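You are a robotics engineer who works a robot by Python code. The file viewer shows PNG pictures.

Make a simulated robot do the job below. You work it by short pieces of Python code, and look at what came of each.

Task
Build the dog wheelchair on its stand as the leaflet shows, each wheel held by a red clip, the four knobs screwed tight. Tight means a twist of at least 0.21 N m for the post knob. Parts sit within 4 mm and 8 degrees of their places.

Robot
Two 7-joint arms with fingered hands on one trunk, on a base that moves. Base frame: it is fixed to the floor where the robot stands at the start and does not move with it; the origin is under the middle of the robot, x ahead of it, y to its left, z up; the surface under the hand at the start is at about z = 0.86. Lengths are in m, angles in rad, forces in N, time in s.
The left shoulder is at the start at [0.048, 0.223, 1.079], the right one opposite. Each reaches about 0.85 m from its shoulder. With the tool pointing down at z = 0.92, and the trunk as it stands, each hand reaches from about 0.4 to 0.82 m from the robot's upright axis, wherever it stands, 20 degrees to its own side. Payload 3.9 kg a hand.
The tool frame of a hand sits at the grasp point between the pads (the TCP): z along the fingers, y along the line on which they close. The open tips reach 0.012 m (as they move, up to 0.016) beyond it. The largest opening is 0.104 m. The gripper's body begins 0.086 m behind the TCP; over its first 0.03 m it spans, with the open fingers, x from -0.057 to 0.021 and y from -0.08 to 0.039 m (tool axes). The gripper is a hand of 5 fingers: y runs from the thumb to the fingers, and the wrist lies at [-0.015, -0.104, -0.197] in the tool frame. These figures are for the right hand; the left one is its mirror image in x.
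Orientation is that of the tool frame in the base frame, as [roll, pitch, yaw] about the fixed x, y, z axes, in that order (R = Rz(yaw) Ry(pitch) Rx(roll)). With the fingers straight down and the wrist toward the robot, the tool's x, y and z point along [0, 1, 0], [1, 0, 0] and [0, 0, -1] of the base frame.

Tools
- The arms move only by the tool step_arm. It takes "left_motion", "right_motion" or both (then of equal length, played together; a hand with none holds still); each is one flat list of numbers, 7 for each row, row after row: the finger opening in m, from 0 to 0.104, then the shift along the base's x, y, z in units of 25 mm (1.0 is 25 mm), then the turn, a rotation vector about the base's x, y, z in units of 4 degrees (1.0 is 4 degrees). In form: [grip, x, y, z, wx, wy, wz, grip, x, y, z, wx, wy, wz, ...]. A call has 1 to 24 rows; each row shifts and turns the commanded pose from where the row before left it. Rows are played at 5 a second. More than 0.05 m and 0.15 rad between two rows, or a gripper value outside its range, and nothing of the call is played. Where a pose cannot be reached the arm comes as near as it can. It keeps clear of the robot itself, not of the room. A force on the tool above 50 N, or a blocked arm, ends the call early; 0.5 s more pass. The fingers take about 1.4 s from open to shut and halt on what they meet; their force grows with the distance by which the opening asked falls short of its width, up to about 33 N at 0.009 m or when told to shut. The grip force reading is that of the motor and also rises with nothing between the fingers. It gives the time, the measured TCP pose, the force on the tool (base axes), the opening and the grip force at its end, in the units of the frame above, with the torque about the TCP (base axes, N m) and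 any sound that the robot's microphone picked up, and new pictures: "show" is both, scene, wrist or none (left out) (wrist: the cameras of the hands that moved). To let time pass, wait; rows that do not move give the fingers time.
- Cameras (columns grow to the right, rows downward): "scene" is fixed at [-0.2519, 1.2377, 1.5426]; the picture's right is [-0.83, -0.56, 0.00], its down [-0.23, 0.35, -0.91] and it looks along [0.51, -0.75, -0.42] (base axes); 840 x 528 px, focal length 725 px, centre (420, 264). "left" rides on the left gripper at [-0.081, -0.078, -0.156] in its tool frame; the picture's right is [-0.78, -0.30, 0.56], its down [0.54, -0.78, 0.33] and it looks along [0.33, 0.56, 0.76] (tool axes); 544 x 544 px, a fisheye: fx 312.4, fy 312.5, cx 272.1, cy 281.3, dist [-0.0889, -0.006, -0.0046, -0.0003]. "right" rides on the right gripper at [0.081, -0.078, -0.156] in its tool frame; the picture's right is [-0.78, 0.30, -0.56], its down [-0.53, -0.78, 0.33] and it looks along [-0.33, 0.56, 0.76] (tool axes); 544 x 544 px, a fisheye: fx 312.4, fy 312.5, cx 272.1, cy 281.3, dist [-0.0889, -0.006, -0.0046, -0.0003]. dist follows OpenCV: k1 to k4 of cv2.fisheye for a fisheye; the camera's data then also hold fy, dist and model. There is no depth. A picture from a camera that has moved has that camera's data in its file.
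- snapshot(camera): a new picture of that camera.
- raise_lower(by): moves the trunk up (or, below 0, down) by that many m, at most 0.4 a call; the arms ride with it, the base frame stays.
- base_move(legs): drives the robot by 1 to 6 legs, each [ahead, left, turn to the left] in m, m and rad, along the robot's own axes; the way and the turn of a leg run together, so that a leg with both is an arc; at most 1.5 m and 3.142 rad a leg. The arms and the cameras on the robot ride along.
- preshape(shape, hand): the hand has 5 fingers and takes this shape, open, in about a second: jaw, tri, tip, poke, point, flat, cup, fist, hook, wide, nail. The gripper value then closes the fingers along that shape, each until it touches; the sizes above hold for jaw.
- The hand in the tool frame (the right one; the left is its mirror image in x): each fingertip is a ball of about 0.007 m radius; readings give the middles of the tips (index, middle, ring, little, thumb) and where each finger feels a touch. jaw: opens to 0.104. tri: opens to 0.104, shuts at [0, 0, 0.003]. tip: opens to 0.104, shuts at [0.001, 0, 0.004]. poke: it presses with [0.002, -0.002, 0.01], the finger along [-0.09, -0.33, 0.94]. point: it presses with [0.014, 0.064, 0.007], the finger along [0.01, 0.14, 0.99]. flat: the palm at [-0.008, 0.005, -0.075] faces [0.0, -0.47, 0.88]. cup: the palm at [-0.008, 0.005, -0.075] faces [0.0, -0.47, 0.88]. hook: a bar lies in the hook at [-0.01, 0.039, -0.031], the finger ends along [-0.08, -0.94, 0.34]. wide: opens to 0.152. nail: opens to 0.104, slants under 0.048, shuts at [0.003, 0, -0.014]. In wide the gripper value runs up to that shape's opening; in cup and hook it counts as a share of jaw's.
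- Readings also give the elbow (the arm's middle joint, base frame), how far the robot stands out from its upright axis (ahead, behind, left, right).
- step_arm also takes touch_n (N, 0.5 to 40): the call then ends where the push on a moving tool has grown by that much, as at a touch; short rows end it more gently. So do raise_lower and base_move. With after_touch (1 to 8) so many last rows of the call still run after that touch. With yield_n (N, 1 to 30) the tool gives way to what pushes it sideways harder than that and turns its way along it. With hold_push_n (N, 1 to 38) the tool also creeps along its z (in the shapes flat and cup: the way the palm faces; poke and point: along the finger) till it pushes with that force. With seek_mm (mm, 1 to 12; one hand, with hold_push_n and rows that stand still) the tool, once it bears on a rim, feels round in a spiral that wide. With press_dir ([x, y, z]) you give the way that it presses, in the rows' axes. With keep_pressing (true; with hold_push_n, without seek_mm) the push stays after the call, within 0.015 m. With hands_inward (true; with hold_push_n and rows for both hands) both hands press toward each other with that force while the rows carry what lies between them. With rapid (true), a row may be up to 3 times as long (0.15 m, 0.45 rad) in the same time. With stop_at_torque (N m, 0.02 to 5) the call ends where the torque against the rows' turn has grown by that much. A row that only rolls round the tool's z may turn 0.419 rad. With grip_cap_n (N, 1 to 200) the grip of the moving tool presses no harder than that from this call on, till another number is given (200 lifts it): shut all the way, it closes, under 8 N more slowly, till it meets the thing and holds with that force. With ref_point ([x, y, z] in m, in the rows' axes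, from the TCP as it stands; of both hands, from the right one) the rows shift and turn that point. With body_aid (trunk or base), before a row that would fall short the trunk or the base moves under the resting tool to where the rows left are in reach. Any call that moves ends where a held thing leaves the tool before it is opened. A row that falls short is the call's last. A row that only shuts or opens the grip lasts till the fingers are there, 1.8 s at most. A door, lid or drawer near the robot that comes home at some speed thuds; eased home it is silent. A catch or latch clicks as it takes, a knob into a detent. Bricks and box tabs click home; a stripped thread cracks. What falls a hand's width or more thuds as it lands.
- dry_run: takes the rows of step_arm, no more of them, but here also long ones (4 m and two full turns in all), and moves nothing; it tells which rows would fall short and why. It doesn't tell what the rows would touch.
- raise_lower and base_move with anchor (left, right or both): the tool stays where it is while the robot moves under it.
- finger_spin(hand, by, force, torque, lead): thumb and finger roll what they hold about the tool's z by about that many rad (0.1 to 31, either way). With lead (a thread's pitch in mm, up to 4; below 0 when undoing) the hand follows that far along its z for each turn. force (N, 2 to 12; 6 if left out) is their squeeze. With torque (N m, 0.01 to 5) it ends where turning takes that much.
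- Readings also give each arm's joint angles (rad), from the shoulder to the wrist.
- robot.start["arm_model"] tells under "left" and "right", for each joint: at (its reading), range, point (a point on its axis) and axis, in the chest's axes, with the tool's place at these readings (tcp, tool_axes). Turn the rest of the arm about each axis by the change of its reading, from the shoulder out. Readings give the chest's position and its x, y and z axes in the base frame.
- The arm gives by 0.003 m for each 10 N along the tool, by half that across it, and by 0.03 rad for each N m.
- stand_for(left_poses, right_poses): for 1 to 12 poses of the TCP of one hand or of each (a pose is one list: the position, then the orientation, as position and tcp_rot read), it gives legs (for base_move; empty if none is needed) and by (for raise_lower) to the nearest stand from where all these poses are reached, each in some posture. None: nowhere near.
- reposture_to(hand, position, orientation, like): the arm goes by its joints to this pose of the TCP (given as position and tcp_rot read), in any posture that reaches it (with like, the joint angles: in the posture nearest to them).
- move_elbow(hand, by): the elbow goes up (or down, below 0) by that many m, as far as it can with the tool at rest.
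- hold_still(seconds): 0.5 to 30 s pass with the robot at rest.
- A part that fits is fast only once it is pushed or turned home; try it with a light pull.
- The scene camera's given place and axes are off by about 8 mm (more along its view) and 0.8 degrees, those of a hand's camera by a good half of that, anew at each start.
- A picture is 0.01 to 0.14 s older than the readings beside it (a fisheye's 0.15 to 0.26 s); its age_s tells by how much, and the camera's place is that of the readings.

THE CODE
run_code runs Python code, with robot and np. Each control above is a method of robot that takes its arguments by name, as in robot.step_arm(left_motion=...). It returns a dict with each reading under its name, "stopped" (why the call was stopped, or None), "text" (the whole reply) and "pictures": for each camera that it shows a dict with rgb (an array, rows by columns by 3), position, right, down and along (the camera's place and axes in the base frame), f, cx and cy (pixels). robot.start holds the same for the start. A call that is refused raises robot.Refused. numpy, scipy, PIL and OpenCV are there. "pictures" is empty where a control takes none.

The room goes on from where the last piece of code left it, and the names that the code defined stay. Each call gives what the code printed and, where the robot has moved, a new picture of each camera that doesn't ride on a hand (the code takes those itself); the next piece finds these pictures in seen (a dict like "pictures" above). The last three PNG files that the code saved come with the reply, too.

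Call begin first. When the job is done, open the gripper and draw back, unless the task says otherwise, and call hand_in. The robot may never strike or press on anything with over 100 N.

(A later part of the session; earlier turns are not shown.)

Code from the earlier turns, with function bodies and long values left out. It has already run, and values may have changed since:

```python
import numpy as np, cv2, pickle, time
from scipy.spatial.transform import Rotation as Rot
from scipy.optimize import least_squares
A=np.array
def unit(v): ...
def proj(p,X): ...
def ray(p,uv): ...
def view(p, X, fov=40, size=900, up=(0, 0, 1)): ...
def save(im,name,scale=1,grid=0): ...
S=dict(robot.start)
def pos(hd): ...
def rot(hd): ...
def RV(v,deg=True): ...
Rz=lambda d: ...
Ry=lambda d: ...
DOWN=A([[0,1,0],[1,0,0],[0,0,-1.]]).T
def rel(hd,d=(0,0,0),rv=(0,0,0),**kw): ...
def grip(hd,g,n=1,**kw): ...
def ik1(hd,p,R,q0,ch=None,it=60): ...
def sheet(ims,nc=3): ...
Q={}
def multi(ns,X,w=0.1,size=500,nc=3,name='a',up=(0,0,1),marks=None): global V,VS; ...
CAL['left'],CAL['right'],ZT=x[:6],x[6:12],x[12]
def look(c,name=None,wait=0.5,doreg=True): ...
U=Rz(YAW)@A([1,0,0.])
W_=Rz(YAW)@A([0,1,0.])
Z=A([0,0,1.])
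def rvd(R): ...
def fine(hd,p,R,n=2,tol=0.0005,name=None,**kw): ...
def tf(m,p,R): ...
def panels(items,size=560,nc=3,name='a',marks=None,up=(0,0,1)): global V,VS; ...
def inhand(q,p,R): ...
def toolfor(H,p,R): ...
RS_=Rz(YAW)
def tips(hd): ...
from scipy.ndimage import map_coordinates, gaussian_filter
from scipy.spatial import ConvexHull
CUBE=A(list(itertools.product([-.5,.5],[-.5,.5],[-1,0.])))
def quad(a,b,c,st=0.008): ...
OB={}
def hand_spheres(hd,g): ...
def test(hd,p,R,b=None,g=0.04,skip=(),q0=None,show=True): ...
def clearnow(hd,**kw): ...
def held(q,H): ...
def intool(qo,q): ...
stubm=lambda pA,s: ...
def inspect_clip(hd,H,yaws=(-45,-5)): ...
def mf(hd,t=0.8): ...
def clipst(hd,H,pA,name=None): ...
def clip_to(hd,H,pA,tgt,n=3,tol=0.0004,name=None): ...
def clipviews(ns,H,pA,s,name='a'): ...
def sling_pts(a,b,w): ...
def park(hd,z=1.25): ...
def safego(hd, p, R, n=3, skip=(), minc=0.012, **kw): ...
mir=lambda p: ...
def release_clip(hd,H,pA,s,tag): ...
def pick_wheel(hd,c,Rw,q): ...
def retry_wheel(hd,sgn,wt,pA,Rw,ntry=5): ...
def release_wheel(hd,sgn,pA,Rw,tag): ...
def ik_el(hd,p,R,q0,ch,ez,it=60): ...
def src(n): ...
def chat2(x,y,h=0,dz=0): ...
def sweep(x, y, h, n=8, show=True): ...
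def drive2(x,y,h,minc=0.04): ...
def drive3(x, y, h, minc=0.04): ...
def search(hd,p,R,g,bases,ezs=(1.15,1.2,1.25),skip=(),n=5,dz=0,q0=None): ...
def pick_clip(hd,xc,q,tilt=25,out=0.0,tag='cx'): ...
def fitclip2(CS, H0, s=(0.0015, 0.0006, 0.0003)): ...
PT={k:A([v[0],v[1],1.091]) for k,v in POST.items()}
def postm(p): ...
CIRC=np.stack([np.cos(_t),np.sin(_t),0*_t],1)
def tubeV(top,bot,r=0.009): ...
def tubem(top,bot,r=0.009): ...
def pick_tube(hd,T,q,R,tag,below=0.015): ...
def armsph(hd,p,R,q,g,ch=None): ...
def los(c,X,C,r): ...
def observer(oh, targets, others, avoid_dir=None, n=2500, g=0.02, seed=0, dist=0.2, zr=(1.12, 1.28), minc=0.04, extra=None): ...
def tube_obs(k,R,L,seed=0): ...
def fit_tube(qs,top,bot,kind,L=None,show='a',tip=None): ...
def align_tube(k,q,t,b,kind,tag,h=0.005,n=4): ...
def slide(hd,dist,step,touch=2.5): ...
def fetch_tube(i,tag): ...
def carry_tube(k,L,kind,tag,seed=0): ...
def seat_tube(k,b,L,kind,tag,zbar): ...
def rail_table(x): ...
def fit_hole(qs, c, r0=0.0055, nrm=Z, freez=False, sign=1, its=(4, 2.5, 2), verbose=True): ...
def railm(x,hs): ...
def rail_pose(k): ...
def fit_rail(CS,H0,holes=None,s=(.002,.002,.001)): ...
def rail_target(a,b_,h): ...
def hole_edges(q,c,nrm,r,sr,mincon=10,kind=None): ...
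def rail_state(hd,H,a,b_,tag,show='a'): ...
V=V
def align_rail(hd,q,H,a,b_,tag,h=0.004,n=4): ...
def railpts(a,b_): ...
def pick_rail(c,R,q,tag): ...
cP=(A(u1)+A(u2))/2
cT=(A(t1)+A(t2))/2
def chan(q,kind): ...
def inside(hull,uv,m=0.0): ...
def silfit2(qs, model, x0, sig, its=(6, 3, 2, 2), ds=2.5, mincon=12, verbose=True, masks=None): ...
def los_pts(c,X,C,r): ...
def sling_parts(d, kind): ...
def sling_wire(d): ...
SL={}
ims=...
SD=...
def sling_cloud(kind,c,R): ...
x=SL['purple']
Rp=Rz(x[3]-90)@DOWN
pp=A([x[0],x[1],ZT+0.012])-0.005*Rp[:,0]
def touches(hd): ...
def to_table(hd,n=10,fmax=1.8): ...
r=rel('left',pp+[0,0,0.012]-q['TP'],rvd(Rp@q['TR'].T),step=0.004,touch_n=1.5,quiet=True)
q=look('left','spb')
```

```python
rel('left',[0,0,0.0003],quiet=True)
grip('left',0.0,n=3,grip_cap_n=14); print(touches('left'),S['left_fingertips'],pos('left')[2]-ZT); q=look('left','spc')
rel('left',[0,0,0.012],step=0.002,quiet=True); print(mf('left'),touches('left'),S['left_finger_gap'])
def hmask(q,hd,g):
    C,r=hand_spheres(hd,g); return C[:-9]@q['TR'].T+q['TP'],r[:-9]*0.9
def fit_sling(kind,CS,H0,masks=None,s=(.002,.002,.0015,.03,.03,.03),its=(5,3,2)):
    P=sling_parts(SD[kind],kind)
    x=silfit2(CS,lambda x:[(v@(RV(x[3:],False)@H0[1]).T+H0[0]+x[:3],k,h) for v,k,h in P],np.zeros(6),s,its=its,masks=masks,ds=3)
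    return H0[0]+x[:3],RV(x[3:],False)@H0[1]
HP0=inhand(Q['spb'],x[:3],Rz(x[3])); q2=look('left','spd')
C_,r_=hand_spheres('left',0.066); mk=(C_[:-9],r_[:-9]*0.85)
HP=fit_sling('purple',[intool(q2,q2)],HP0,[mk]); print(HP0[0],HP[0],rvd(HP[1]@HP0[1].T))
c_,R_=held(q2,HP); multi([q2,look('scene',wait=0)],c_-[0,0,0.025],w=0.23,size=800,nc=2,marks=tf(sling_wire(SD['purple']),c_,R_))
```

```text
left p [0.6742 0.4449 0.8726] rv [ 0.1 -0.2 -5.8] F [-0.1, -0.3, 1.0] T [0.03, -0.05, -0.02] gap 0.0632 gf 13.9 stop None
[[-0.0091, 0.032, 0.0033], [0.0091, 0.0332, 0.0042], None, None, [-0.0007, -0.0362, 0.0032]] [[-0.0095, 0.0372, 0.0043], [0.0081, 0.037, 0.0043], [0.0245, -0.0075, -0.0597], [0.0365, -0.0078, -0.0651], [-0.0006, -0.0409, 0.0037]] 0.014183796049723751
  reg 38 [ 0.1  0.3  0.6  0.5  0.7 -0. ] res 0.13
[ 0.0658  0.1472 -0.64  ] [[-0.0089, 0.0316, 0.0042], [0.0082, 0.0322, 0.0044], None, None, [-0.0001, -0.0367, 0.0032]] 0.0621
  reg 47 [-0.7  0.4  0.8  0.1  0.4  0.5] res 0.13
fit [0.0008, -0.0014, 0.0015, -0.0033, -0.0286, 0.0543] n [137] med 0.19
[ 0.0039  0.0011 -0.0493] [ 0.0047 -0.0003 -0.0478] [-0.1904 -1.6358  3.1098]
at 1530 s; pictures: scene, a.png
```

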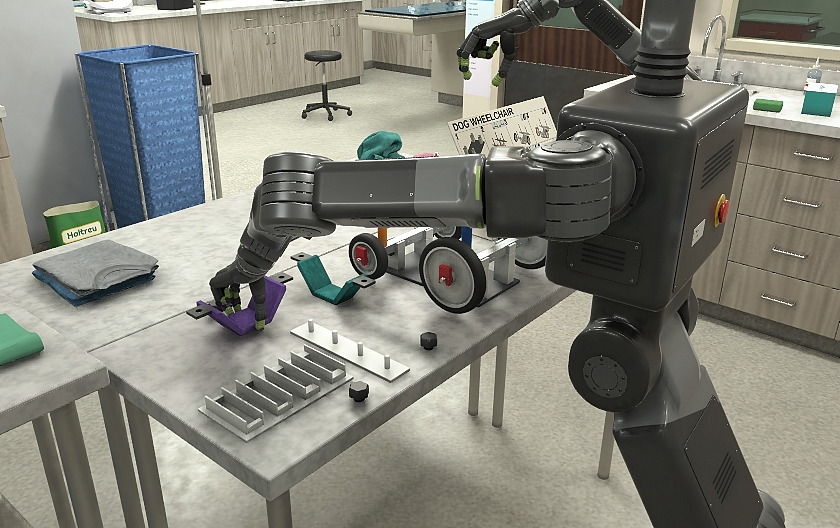

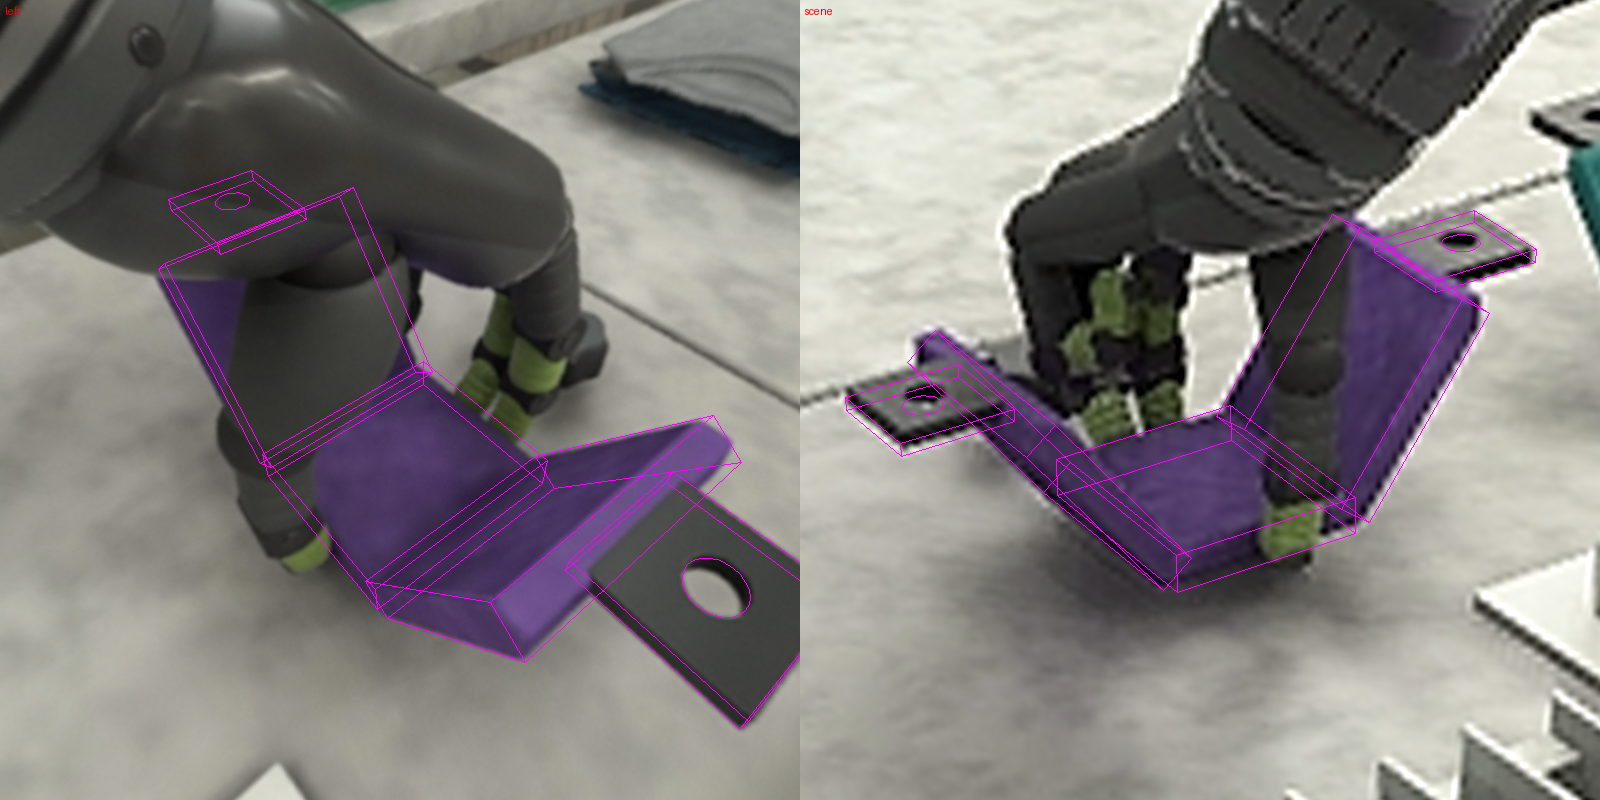

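```python
OB.pop('purple')
safego('left',pos('left')+[-0.04,0,0.31],rot('left'),n=3,minc=0.015,step=0.015); print(touches('left'),S['left_finger_gap'])
safego('left',A([0.58,0.40,1.2]),rot('left'),n=1,minc=0.03,step=0.015)
drive2(0.0,-0.02,0); print(touches('left'),S['left_finger_gap'])
def sling_target(a,b_,h):
    e=unit((PT[a]-PT[b_])*[1,1,0]); c=(PT[a]+PT[b_])/2+[0,0,0.004+h]; return c,np.stack([e,np.cross(Z,e),Z],1)
ct,Rct=sling_target('fl','fr',0.02); pt,Rt=toolfor(HP,ct,Rct); print(pt,rvd(Rt@DOWN.T))
safego('left',pt+[0,0,0.12],Rt,n=2,minc=0.03,step=0.015)
q=look('left','spe'); HP=fit_sling('purple',[intool(q,q)],HP,[mk]); pt,Rt=toolfor(HP,ct,Rct)
r=rel('left',pt+[0,0,0.01]-q['TP'],rvd(Rt@q['TR'].T),step=0.008,touch_n=1.5,quiet=True); assert not r['stopped']; clearnow('left')
oth=[armsph('left',pt+[0,0,dz],Rt,ik1('left',pt+[0,0,dz],Rt,S['left_joint angles'])[0],0.066) for dz in(0,-0.045)]
ex=sling_cloud('purple',ct,Rct)
ob1=observer('right',[PT['fr'],PT['fl'],PT['fl']+[0,0,0.02]],oth,extra=ex,zr=(1.13,1.25),minc=0.04,dist=0.24,n=8000)
ob2=observer('right',[PT['fr'],PT['fr']+[0,0,0.02]],oth,avoid_dir=U,extra=ex,zr=(1.14,1.25),minc=0.04,dist=0.22,n=4000)
```

```text
left p [0.6366 0.4419 1.1922] rv [-0.  -0.1 -5.8] F [0.2, -0.3, -1.5] T [0.03, -0.02, 0.02] gap 0.062 gf 14.1 stop None
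   elbow [0.3044, 0.6697, 1.3879] [ 2.03  0.61 -1.92  1.44  1.5  -1.06  0.8 ] [(0.308, 'teal', 'finger'), (0.312, 'knob3', 'finger'), (0.321, 'table', 'finger'), (0.323, 'rack', 'finger')]
[[-0.0084, 0.032, 0.0038], [0.0091, 0.0317, 0.0047], None, None, [-0.0004, -0.0358, 0.0029]] 0.062
left p [0.579  0.4008 1.2007] rv [ 0.1 -0.2 -5.8] F [-0.5, -0.3, 0.3] T [0.0, 0.0, -0.02] gap 0.062 gf 13.9 stop None
   elbow [0.2952, 0.6698, 1.4079] [ 2.11  0.61 -1.92  1.68  1.45 -1.13  1.03] [(0.284, 'railL', 'finger'), (0.286, 'postfl', 'finger'), (0.286, 'teal', 'finger'), (0.294, 'tfl', 'finger')]
{'left': ((0.11, 'postfl', 'finger'), [0.0, -0.02, 0.0]), 'right': ((0.185, 'postnr', 'finger'), [0.03, 0.28, -0.86])}
base [-0.0002, -0.0133, -0.004] None
[[-0.0084, 0.0317, 0.0047], [0.0096, 0.0319, 0.0033], None, None, [-0.001, -0.0364, 0.0029]] 0.0617
[0.5949 0.0249 1.0687] [ 1.7475 -0.0684 -2.317 ]
left p [0.5925 0.0246 1.1886] rv [ 1.4  0.1 -2.7] F [-0.2, 0.5, -0.5] T [-0.02, -0.01, 0.02] gap 0.0614 gf 14.1 stop None
   elbow [0.3001, 0.2835, 1.4043] [ 2.01  0.29 -1.9   1.35  1.45 -1.15  1.07] [(0.116, 'postfr', 'finger'), (0.12, 'postfl', 'finger'), (0.126, 'railR', 'finger'), (0.13, 'railL', 'finger')]
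  reg 132 [ 0.2  1.4 -0.1  0.6 -0.6  0.2] res 0.17
fit [0.001, 0.0004, -0.0001, 0.0071, -0.0251, -0.0128] n [150] med 0.23
   clear [(0.053, 'postfl', 'finger'), (0.058, 'railL', 'finger'), (0.06, 'railR', 'finger'), (0.072, 'tfr', 'finger')]
observer right [ 0.648 -0.021  1.223] [ 7. -1.  7.] cam-target [-0.04 -0.03  0.28] score -0.67 88
observer right [ 0.641 -0.108  1.151] [  7. -22.  75.] cam-target [-0.07 -0.14  0.15] score 0.73 1171
at 1549 s; pictures: scene
```

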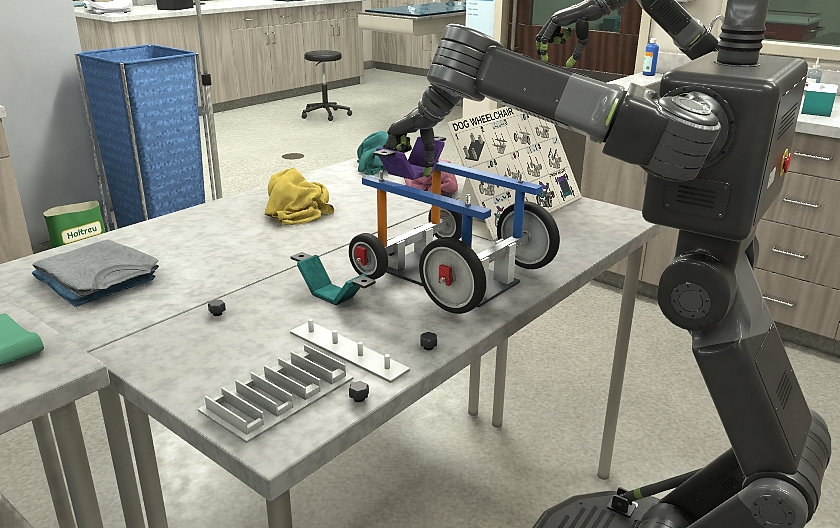

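```python
po,Ro=ob2; po=po+[-0.01,-0.015,0.03]
grip('right',0.02,quiet=True)
safego('right',po+[-0.02,-0.05,0.07],Ro,n=2,minc=0.04); safego('right',po,Ro,n=1,minc=0.04,step=0.02)
def sling_state(kind,H,a,b_,tag,obs=True):
    g=SD[kind][0]-0.003
    F=mf('left',0.5); q=look('left',tag,wait=0); sc=look('scene',tag+'s',wait=0)
    C_,r_=hand_spheres('left',g); mk=(C_[:-9],r_[:-9]*0.85); CS=[intool(q,q)]; M=[mk]; qs=[q]
    if obs:
        qo=look('right',tag+'o',wait=0); C2,r2=hmask(qo,'right',0.02); CS.append(intool(qo,q)); M.append((np.vstack([C_,(C2-q['TP'])@q['TR']]),np.r_[r_*0.85,r2])); qs.append(qo)
    H=fit_sling(kind,CS,H,M,s=(.0015,.0015,.0015,.03,.03,.03)); c,R=held(q,H)
    for s,k in((1,a),(-1,b_)): print('  ',k,'hole-tip',(RS_.T@(c+s*0.09*R[:,0]-0.004*R[:,2]-PT[k])*1000).round(1))
    print('   tilt',rvd(RS_.T@R@Rz(-90)).round(2),'F',F.round(1),'gap',S['left_finger_gap'])
    mkz=tf(sling_wire(SD[kind]),c,R)+postm(PT[a])+postm(PT[b_])
    panels([(x,PT[b_]+[0,0,0.005],0.075) for x in qs]+[(x,PT[a]+[0,0,0.005],0.075) for x in qs[1:]+[sc]],size=480,nc=4,marks=mkz); save(sheet(V,4),'a')
    return q,H
q,HP=sling_state('purple',HP,'fl','fr','spf')
c_,R_=held(q,HP); multi([q,Q['spfo']],c_-[0,0,0.025],w=0.26,size=800,nc=2,marks=tf(sling_wire(SD['purple']),c_,R_),name='b')
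```

```text
right p [ 0.6119 -0.1733  1.2508] rv [  6.7 -22.9  74.8] F [-0.1, 0.4, 0.1] T [-0.03, -0.04, -0.01] gap 0.0208 gf 0.0 stop None
   elbow [0.3029, -0.3894, 1.2475] [ 1.45  0.52 -0.75  1.02  1.77 -1.41 -0.92] [(0.125, 'leaflet', 'finger'), (0.179, 'postfr', 'finger'), (0.188, 'railR', 'finger'), (0.206, 'tfr', 'finger')]
right p [ 0.6282 -0.1206  1.1792] rv [  6.9 -22.4  74.6] F [-0.2, -0.8, 0.1] T [-0.03, 0.03, -0.01] gap 0.0208 gf 0.1 stop None
   elbow [0.307, -0.3671, 1.2188] [ 1.34  0.44 -0.81  1.02  1.72 -1.27 -0.95] [(0.079, 'leaflet', 'finger'), (0.102, 'postfr', 'finger'), (0.105, 'railR', 'finger'), (0.128, 'tfr', 'finger')]
  reg 130 [-0.4 -0.   0.6 -0.7  0.2  0.7] res 0.15
  reg 128 [-0.6  0.5 -0.3 -1.1 -2.2 -0.8] res 0.14
fit [-0.0007, -0.0001, 0.0003, -0.0105, 0.0135, -0.0048] n [151, 58] med 0.29
   fl hole-tip [-0.2 -1.9 32.4]
   fr hole-tip [ 2.1 -1.2 28.5]
   tilt [ 1.25 -0.23  0.84] F [-0.1 -0.3 -0.8] gap 0.0613
at 1556 s; pictures: scene, a.png, b.png
```

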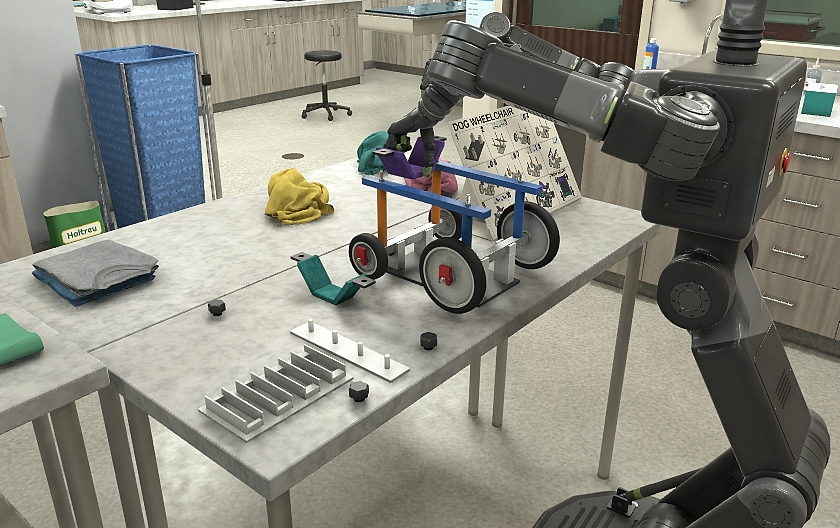

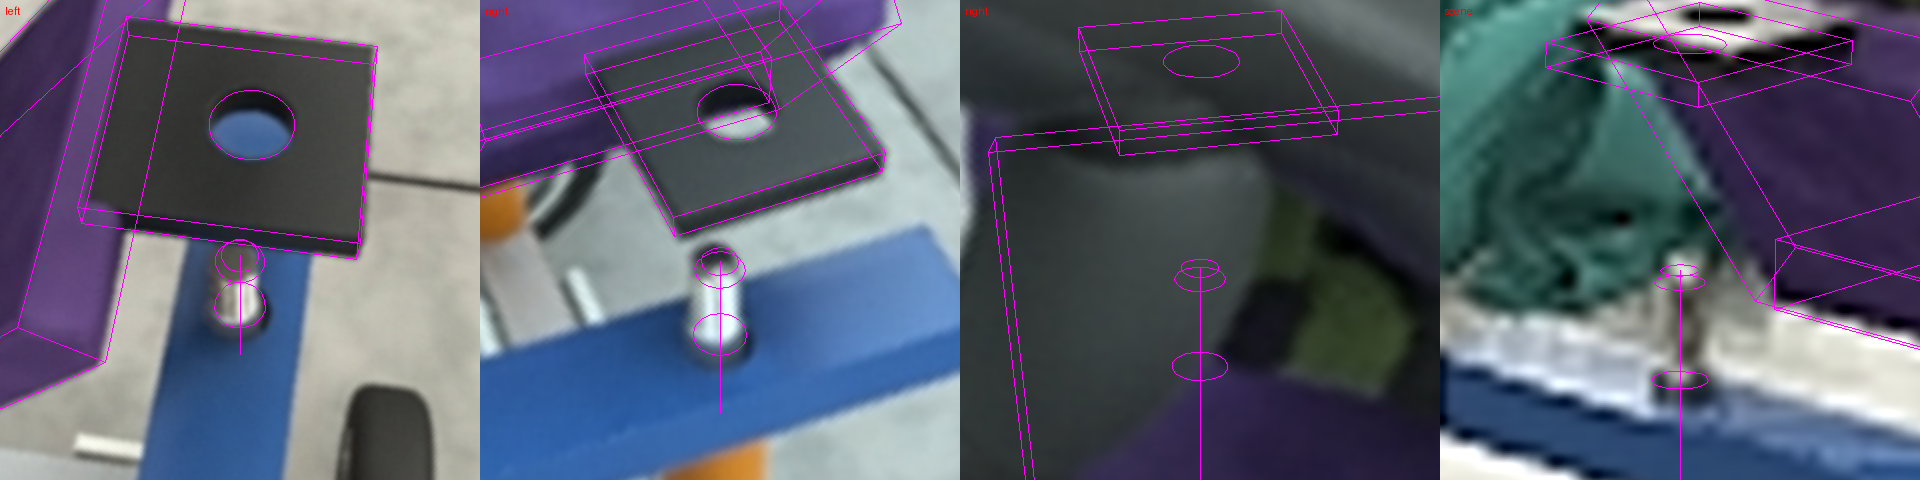

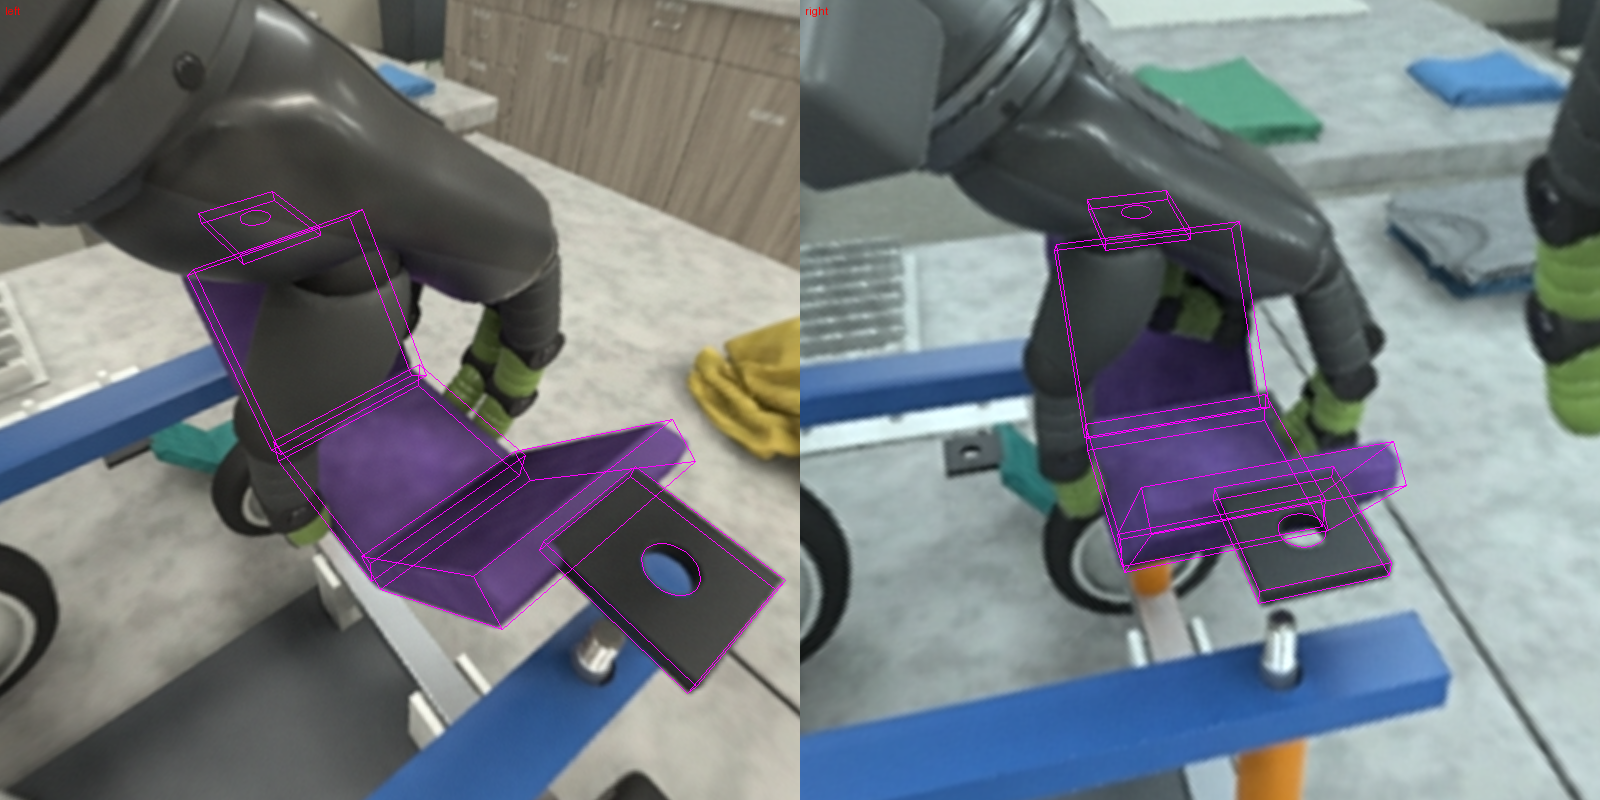

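```python
from scipy import ndimage as ndi
def scene_hole(sc,X,w=0.03,size=240):
    v=view(sc,X,2*np.degrees(np.arctan(w/2/np.linalg.norm(X-sc['position']))),size); g=v['rgb'].astype(float).mean(2); s=size/w/1000
    # dark flat ellipse with a brighter surround
    inner=ndi.gaussian_filter(g,(0.8*s,2.5*s)); sur=[np.roll(ndi.gaussian_filter(g,(0.6*s,2*s)),(int(dy*s),int(dx*s)),(0,1)) for dx,dy in((0,3.2),(0,-3.2),(9,0),(-9,0))]
    sc_=np.min(sur,0)*0.5+np.mean(sur,0)*0.5-inner; m=int(size*0.22); sub=sc_[m:-m,m:-m]; j,i=np.unravel_index(sub.argmax(),sub.shape); j+=m; i+=m
    win=(slice(int(j-2.6*s),int(j+2.6*s)+1),slice(int(i-7*s),int(i+7*s)+1)); p=g[win]; wgt=np.clip(0.5*(p.min()+np.percentile(p,80))-p,0,None); cy,cx=ndi.center_of_mass(wgt)
    return ray(v,(win[1].start+cx,win[0].start+cy)),sub.max()
def sling_state(kind,H,a,b_,tag,obs=True,usescene=True):
    g=SD[kind][0]-0.003
    F=mf('left',0.5); q=look('left',tag,wait=0); sc=look('scene',tag+'s',wait=0)
    C_,r_=hand_spheres('left',g); mk=(C_[:-9],r_[:-9]*0.85); CS=[intool(q,q)]; M=[mk]; qs=[q]
    if obs:
        qo=look('right',tag+'o',wait=0); C2,r2=hmask(qo,'right',0.02); CS.append(intool(qo,q)); M.append((np.vstack([C_,(C2-q['TP'])@q['TR']]),np.r_[r_*0.85,r2])); qs.append(qo)
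    H=fit_sling(kind,CS,H,M,s=(.0015,.0015,.0015,.03,.03,.03)); c,R=held(q,H)
    hR=c-0.09*R[:,0]; hL=c+0.09*R[:,0]
    if usescene:
        d,score=scene_hole(sc,hL); d=np.ravel(d); o=sc['position']; t0=(hR-o)@d; disc_=0.18**2-np.sum((o+t0*d-hR)**2); h2=o+(t0-np.sqrt(disc_))*d
        print('   scene moves left hole by',(RS_.T@(h2-hL)*1000).round(1),'score %.0f'%score)
        if score>15:
            dR=Rot.align_vectors([unit(h2-hR)],[R[:,0]])[0].as_matrix(); R=dR@R; c=hR+0.09*R[:,0]; H=inhand(q,c,R)
    for s,k in((1,a),(-1,b_)): print('  ',k,'hole-tip',(RS_.T@(c+s*0.09*R[:,0]-0.004*R[:,2]-PT[k])*1000).round(1))
    print('   tilt',rvd(RS_.T@R@Rz(-90)).round(2),'F',F.round(1),'gap',S['left_finger_gap'])
    mkz=tf(sling_wire(SD[kind]),c,R)+postm(PT[a])+postm(PT[b_]); up=A([0,0,min(0.015,max(-0.005,(c[2]-PT[a][2])/2))])
    panels([(x,PT[b_]+up,0.075) for x in qs]+[(sc,PT[a]+up,0.075)],size=560,nc=3,marks=mkz); save(sheet(V,3),'a')
    return q,H
q,HP=sling_state('purple',HP,'fl','fr','spf')
def align_sling(kind,q,H,a,b_,tag,h=0.004,n=4,**kw):
    for i in range(n):
        ct,Rct=sling_target(a,b_,h); pt,Rt=toolfor(H,ct,Rct)
        r=rel('left',pt-q['TP'],rvd(Rt@q['TR'].T),step=0.004,touch_n=1.5,quiet=True); assert not r['stopped']
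        q,H=sling_state(kind,H,a,b_,tag,**kw); c,R=held(q,H)
        e=[c+s*0.09*R[:,0]-0.004*R[:,2]-PT[k] for s,k in((1,a),(-1,b_))]
        if max(np.hypot(*x[:2]) for x in e)<0.001 and abs(e[0][2]-e[1][2])<0.002: return q,H,True
    return q,H,False
q,HP,ok=align_sling('purple',q,HP,'fl','fr','spg',h=0.01,n=1)
```

```text
reg 130 [-0.3 -0.1  0.5 -0.5  0.3  0.6] res 0.13
  reg 133 [-0.6  0.6 -0.1 -1.2 -2.2 -0.9] res 0.12
fit [0.0, 0.0002, -0.0003, 0.002, -0.0004, 0.0046] n [151, 55] med 0.31
   scene moves left hole by [-5.9 -0.4  5.3] score 137
   fl hole-tip [-5.5 -2.2 38. ]
   fr hole-tip [ 1.8 -1.1 28.8]
   tilt [ 2.93 -0.11  2.47] F [ 0.   0.2 -1.1] gap 0.0613
  reg 130 [-0.4  0.6  0.5  0.5 -0.  -0.3] res 0.15
  reg 127 [-0.5  0.6 -0.1 -1.3 -2.1 -0.9] res 0.13
fit [0.0, 0.0008, 0.0018, 0.0256, -0.0222, 0.0109] n [153, 51] med 0.29
   scene moves left hole by [-1.4  0.1  3.5] score 139
   fl hole-tip [0.8 1.8 8.9]
   fr hole-tip [-0.7  2.5  9.9]
   tilt [-0.31  1.46 -0.33] F [-0.5 -0.2 -1.1] gap 0.0613
at 1559 s; pictures: scene, a.png
```

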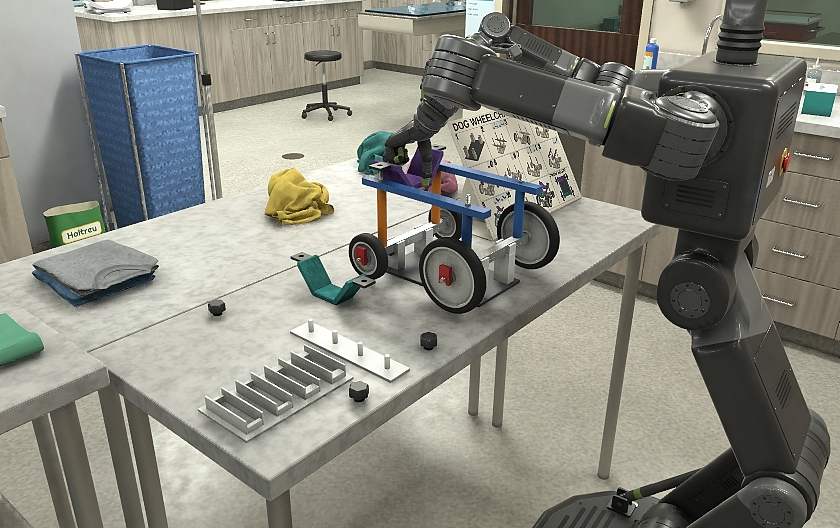

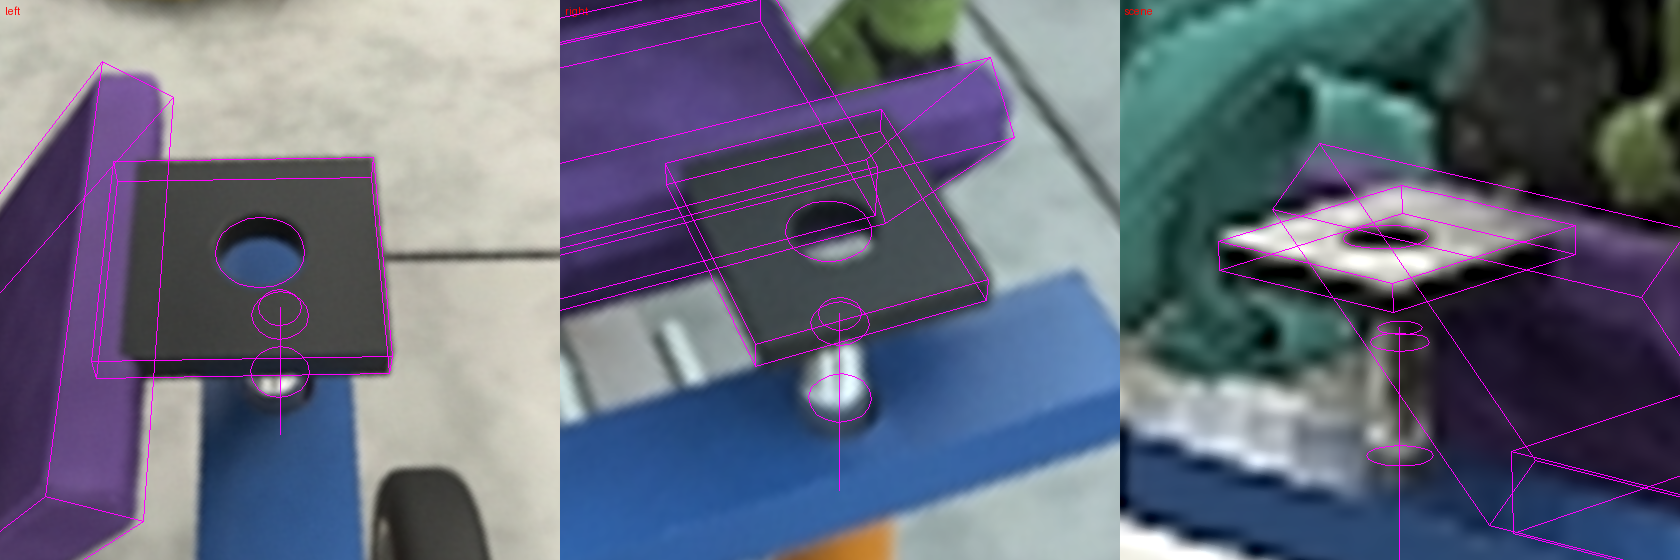

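```python
PT['fr']=PT['fr']+0.0004*W_-0.0003*U
q,HP,ok=align_sling('purple',q,HP,'fl','fr','spg',h=0.004,n=5); print(ok)
if ok:
    r=rel('left',[0,0,-0.010],step=0.0015,touch_n=1.5,quiet=True); print(r['stopped'])
    q,HP=sling_state('purple',HP,'fl','fr','sph',usescene=False)
```

```text
reg 120 [ 0.6  1.3 -0.2  0.1  0.3  0.1] res 0.12
  reg 125 [-0.5  0.7 -0.1 -1.4 -2.2 -0.7] res 0.13
fit [0.0001, 0.0008, 0.0011, 0.0083, -0.0246, 0.0179] n [144, 49] med 0.30
   scene moves left hole by [-3.   0.1  3.4] score 144
   fl hole-tip [-1.5  0.5  4.9]
   fr hole-tip [-1.2  0.8  6. ]
   tilt [-0.34  0.49  0.12] F [-0.1 -0.  -0.6] gap 0.0613
  reg 113 [ 1.4  0.9 -0.  -0.3  0.5 -0.6] res 0.13
  reg 128 [-0.6  0.7 -0.2 -1.1 -2.1 -1.6] res 0.14
fit [-0.0001, 0.0017, 0.0019, -0.0005, -0.0198, 0.0175] n [147, 54] med 0.31
   scene moves left hole by [-3.   0.1  3.6] score 140
   fl hole-tip [ 0.3 -0.2  4.2]
   fr hole-tip [0.3 0.1 3.9]
   tilt [0.07 0.15 0.03] F [-0.1  0.1 -0.5] gap 0.0613
True
None
  reg 103 [-0.2  0.8  0.5 -0.9  0.4 -0.4] res 0.14
  reg 124 [-0.5  0.7 -0.1 -1.4 -2.1 -1.5] res 0.15
fit [0.0002, 0.0012, 0.0016, 0.0006, -0.0246, 0.0146] n [139, 57] med 0.25
   fl hole-tip [ 2.4 -1.7 -8.9]
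   fr hole-tip [-0.2 -1.3 -4.8]
   tilt [-1.33  0.19 -0.82] F [ 0.1  0.  -0.9] gap 0.0613
at 1564 s; pictures: scene, a.png
```

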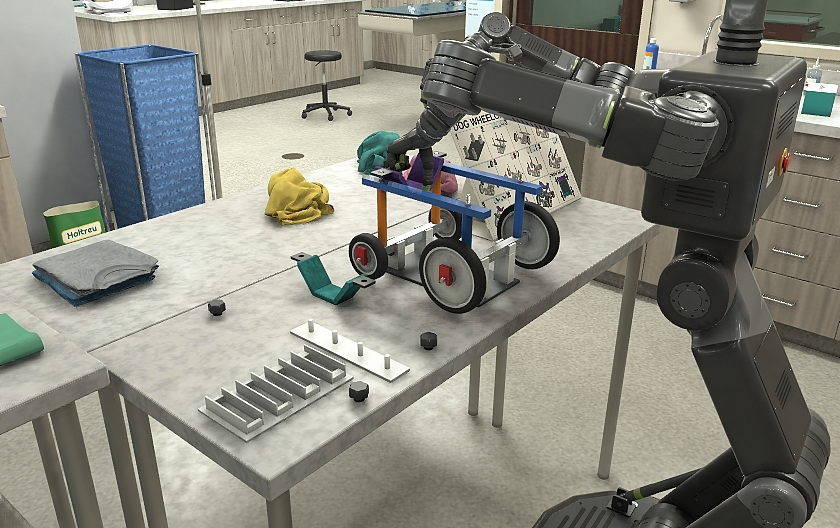

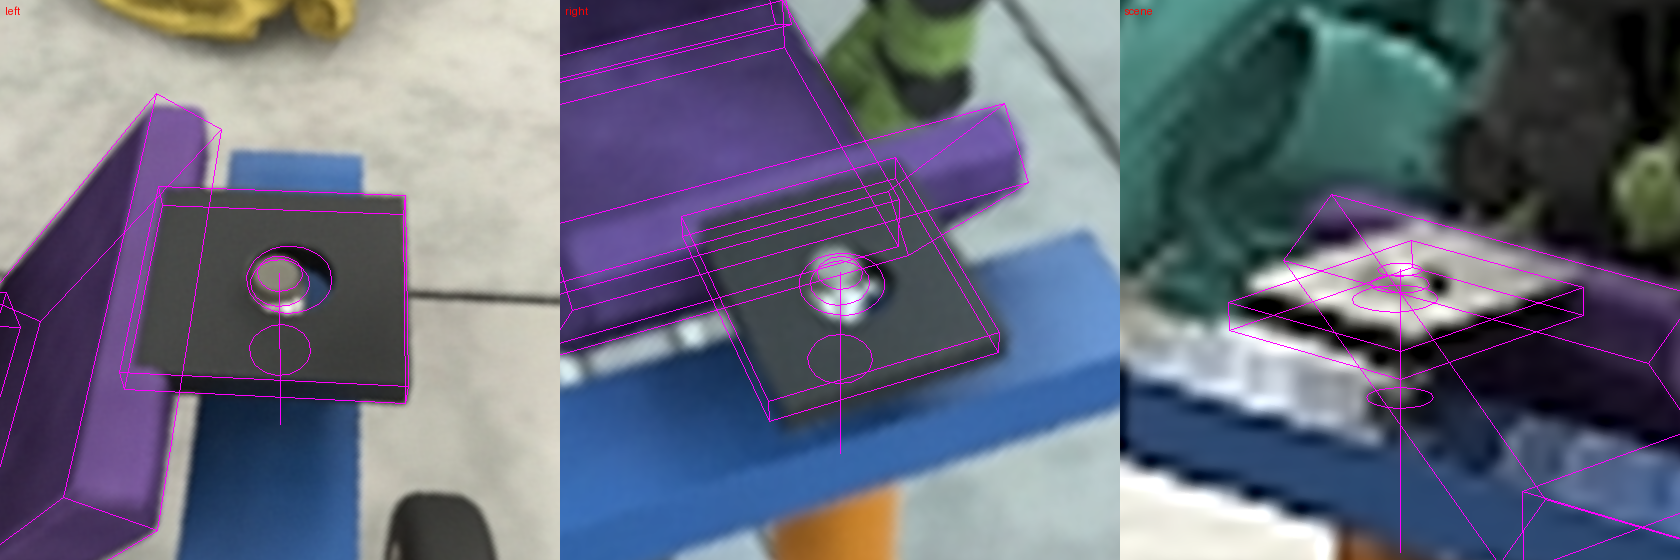

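```python
r=rel('left',0.0012*W_+[0,0,-0.005],step=0.0015,touch_n=1.5,quiet=True); print(r['stopped'])
r=rel('left',[0,0,-0.014],step=0.001,touch_n=1.8,quiet=True); print(r['stopped'])
q,HP=sling_state('purple',HP,'fl','fr','spi',usescene=False)
```

```text
None
  > stopped in row 7 (left hand): the force on the tool changed by as much as was asked; the commanded pose now lies on the row's line, as far along as the tool got
stopped in row 7 (left hand): the force on the tool changed by as much as was asked; the commanded pose now lies on the row's line, as far along as the tool got
  reg 82 [-0.5  0.6  1.   0.5  1.3  0.6] res 0.13
  reg 127 [-0.6  0.8 -0.1 -1.6 -2.1 -1.5] res 0.14
fit [0.0009, -0.0, 0.0001, -0.0007, -0.0217, -0.0055] n [134, 48] med 0.23
   fl hole-tip [  1.9   0.9 -20.4]
   fr hole-tip [  0.    1.4 -12.3]
   tilt [-2.6   0.12 -0.57] F [ 0.4 -0.3  0.2] gap 0.061
at 1568 s; pictures: scene, a.png
```

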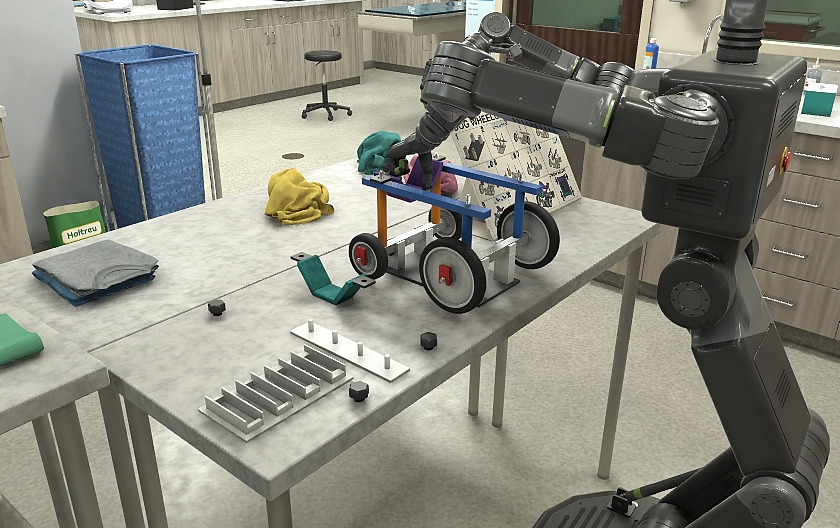

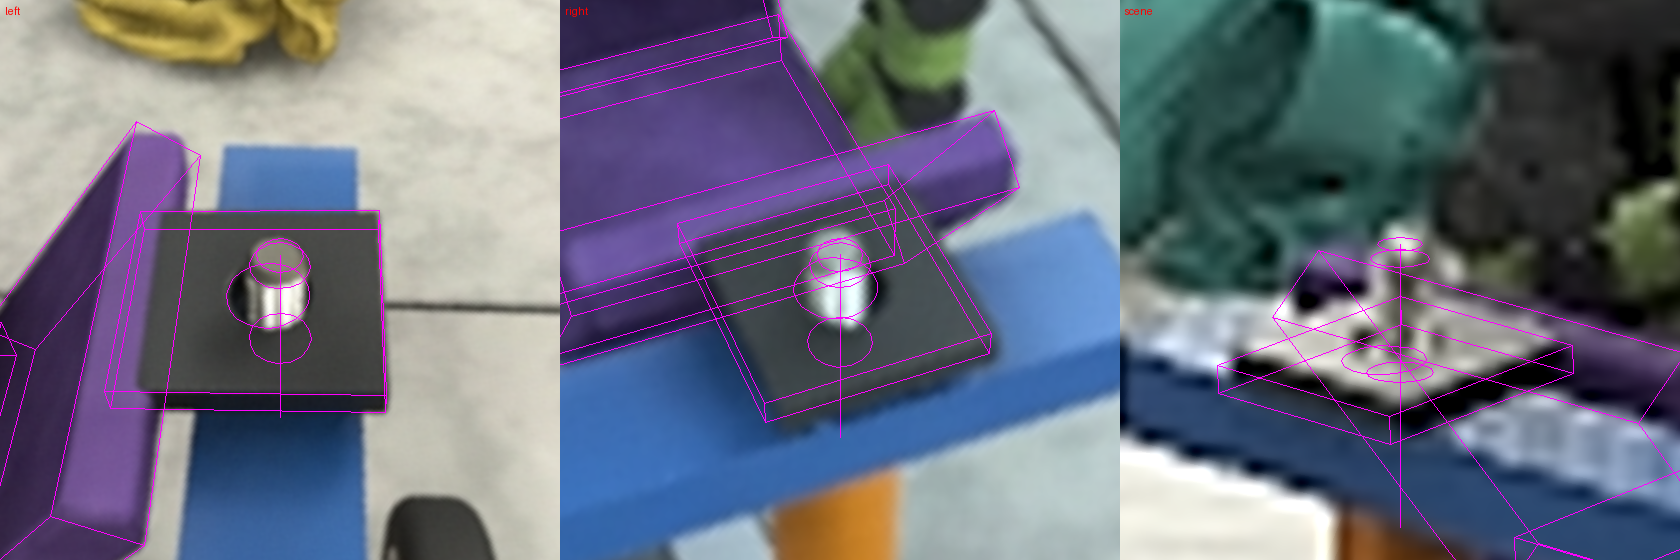

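```python
c_,R_=held(q,HP); dR=RV(1.6*U); hL=c_+0.09*R_[:,0]
d=(hL+dR@(q['TP']-hL))-q['TP']+[0,0,0.001]-0.0014*W_
r=rel('left',d,1.6*U,step=0.001,touch_n=2,quiet=True); print(r['stopped'])
q,HP=sling_state('purple',HP,'fl','fr','spj',usescene=False)
r=rel('left',[0,0,-0.008],step=0.001,touch_n=1.8,quiet=True); print(r['stopped'])
q,HP=sling_state('purple',HP,'fl','fr','spj',usescene=False)
```

```text
> stopped in row 2 (left hand): the force on the tool changed by as much as was asked; the commanded pose now lies on the row's line, as far along as the tool got
stopped in row 2 (left hand): the force on the tool changed by as much as was asked; the commanded pose now lies on the row's line, as far along as the tool got
  reg 74 [-0.4  0.3  1.2  0.6  0.2  1.3] res 0.11
  reg 127 [-0.4  0.7 -0.1 -1.2 -2.  -1.6] res 0.15
fit [-0.0006, -0.0001, 0.0001, -0.0033, 0.0157, 0.0075] n [145, 56] med 0.30
   fl hole-tip [  2.5  -0.3 -18.8]
   fr hole-tip [ -0.9   0.1 -15.3]
   tilt [-1.1  -0.22 -1.03] F [-0.4  0.3 -1.4] gap 0.061
  > stopped in row 6 (left hand): the force on the tool changed by as much as was asked; the commanded pose now lies on the row's line, as far along as the tool got
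stopped in row 6 (left hand): the force on the tool changed by as much as was asked; the commanded pose now lies on the row's line, as far along as the tool got
  reg 68 [-0.5 -0.   0.4 -0.1  0.5 -0.1] res 0.12
  reg 125 [-0.5  0.8 -0.3 -1.2 -2.4 -1.5] res 0.14
fit [0.0001, 0.0001, 0.0, 0.0003, -0.0043, 0.0004] n [142, 60] med 0.26
   fl hole-tip [  3.   -0.3 -21.3]
   fr hole-tip [ -0.4   0.1 -17. ]
   tilt [-1.39 -0.14 -1.06] F [-0.8  0.5  0.3] gap 0.061
at 1572 s; pictures: scene, a.png
```

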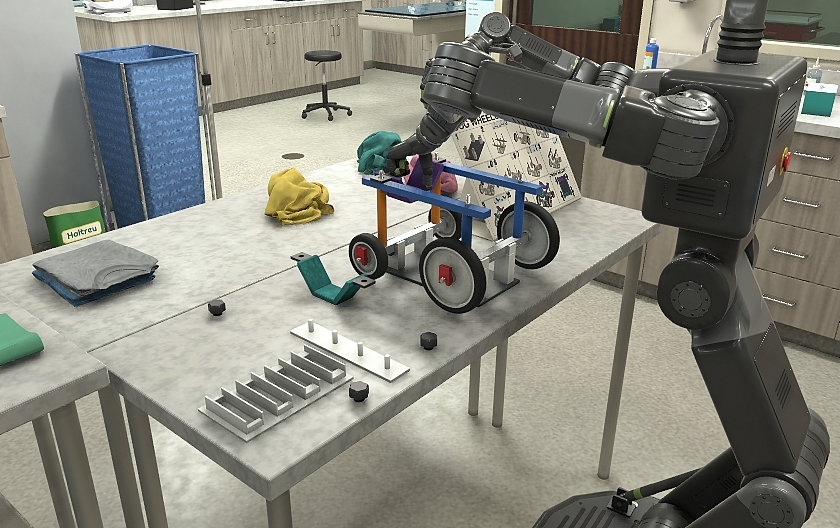

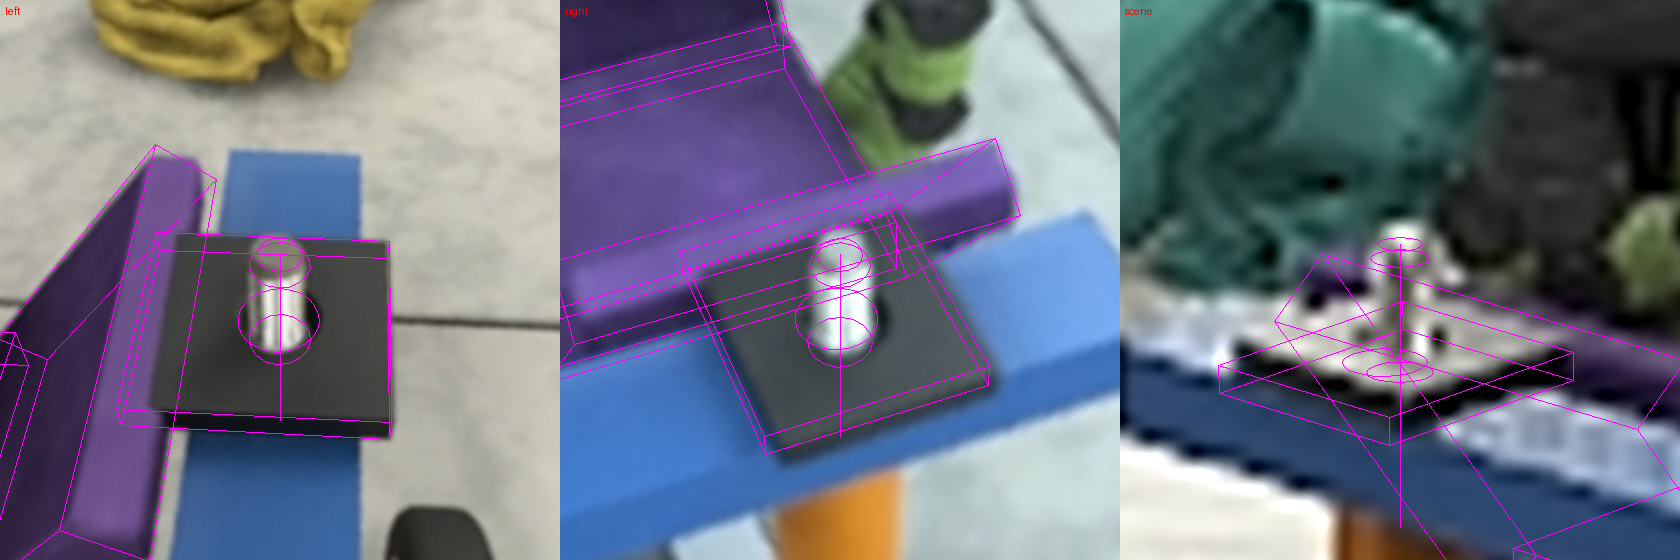

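```python
grip('left',0.08,quiet=True)
r=rel('left',[0,0,0.04],step=0.006,touch_n=2,quiet=True); print(r['stopped'])
q=look('left','spk'); qo=look('right','spko',wait=0)
r=rel('left',[0,0,0.10],step=0.015,touch_n=2.5,quiet=True); print(r['stopped'])
c_,R_=sling_target('fl','fr',-0.0205); OB['purple']=sling_cloud('purple',c_,R_)
safego('left',A([0.56,0.30,1.19]),Rz(-60)@Ry(-20)@DOWN,n=2,minc=0.03); look('left','spl'); look('right','splo',wait=0)
safego('left',A([0.60,0.24,1.06]),Rz(-75)@Ry(-45)@DOWN,n=2,minc=0.03,step=0.02); look('left','spm')
x=silfit2([Q[n] for n in('spl','splo','spm','spk')],lambda x:[(v@(RV(x[3:],False)@R_).T+c_+x[:3],k,h) for v,k,h in sling_parts(SD['purple'],'purple')],np.zeros(6),[.002]*3+[.03]*3,its=(5,3,2))
print('offset',(RS_.T@x[:3]*1000).round(1),np.degrees(RS_.T@x[3:]).round(1))
panels([('splo',PT['fr']-[0,0,.015],0.07),('spk',PT['fr']-[0,0,.015],0.07),('spl',PT['fl']-[0,0,.015],0.07),('spm',PT['fl']-[0,0,.015],0.07)],size=480,nc=4); save(sheet(V,4),'a')
```

```text
None
  reg 176 [ 0.4  0.1  0.2 -0.1 -0.8  0.9] res 0.10
  reg 125 [-0.4  0.6 -0.2 -1.3 -1.9 -0.9] res 0.14
None
left p [0.5608 0.302  1.1922] rv [-10.5 -18.3 -59.6] F [0.4, 0.2, -0.7] T [0.02, 0.03, -0.02] gap 0.0794 gf 0.0 stop None
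   elbow [0.1844, 0.481, 1.2919] [ 1.63  1.06 -1.45  1.22  2.34 -1.12 -1.  ] [(0.169, 'postfl', 'finger'), (0.169, 'purple', 'finger'), (0.173, 'railL', 'finger'), (0.187, 'tfl', 'finger')]
  reg 230 [-1.  -0.3  0.   1.1  0.9  1.5] res 0.12
  reg 113 [-0.6  0.3  0.1 -1.  -1.5 -2.1] res 0.13
left p [0.5989 0.2389 1.0585] rv [-29.4 -38.2 -70.8] F [-0.5, 0.3, -0.1] T [-0.04, 0.02, -0.05] gap 0.0794 gf 0.1 stop None
   elbow [0.2612, 0.3903, 1.1633] [ 1.11  0.64 -0.89  0.6   2.49 -1.44 -1.65] [(0.064, 'purple', 'finger'), (0.068, 'railL', 'finger'), (0.073, 'postfl', 'finger'), (0.074, 'tfl', 'finger')]
  reg 19 [-0.5  1.9 -0.6  1.6  0.1 -0.4] res 0.17
fit [0.0008, -0.0003, 0.0014, 0.0004, 0.0249, -0.0039] n [103, 166, 38, 194] med 0.34
offset [ 0.8 -0.2  1.4] [-0.1  1.4 -0.2]
at 1588 s; pictures: scene, a.png
```

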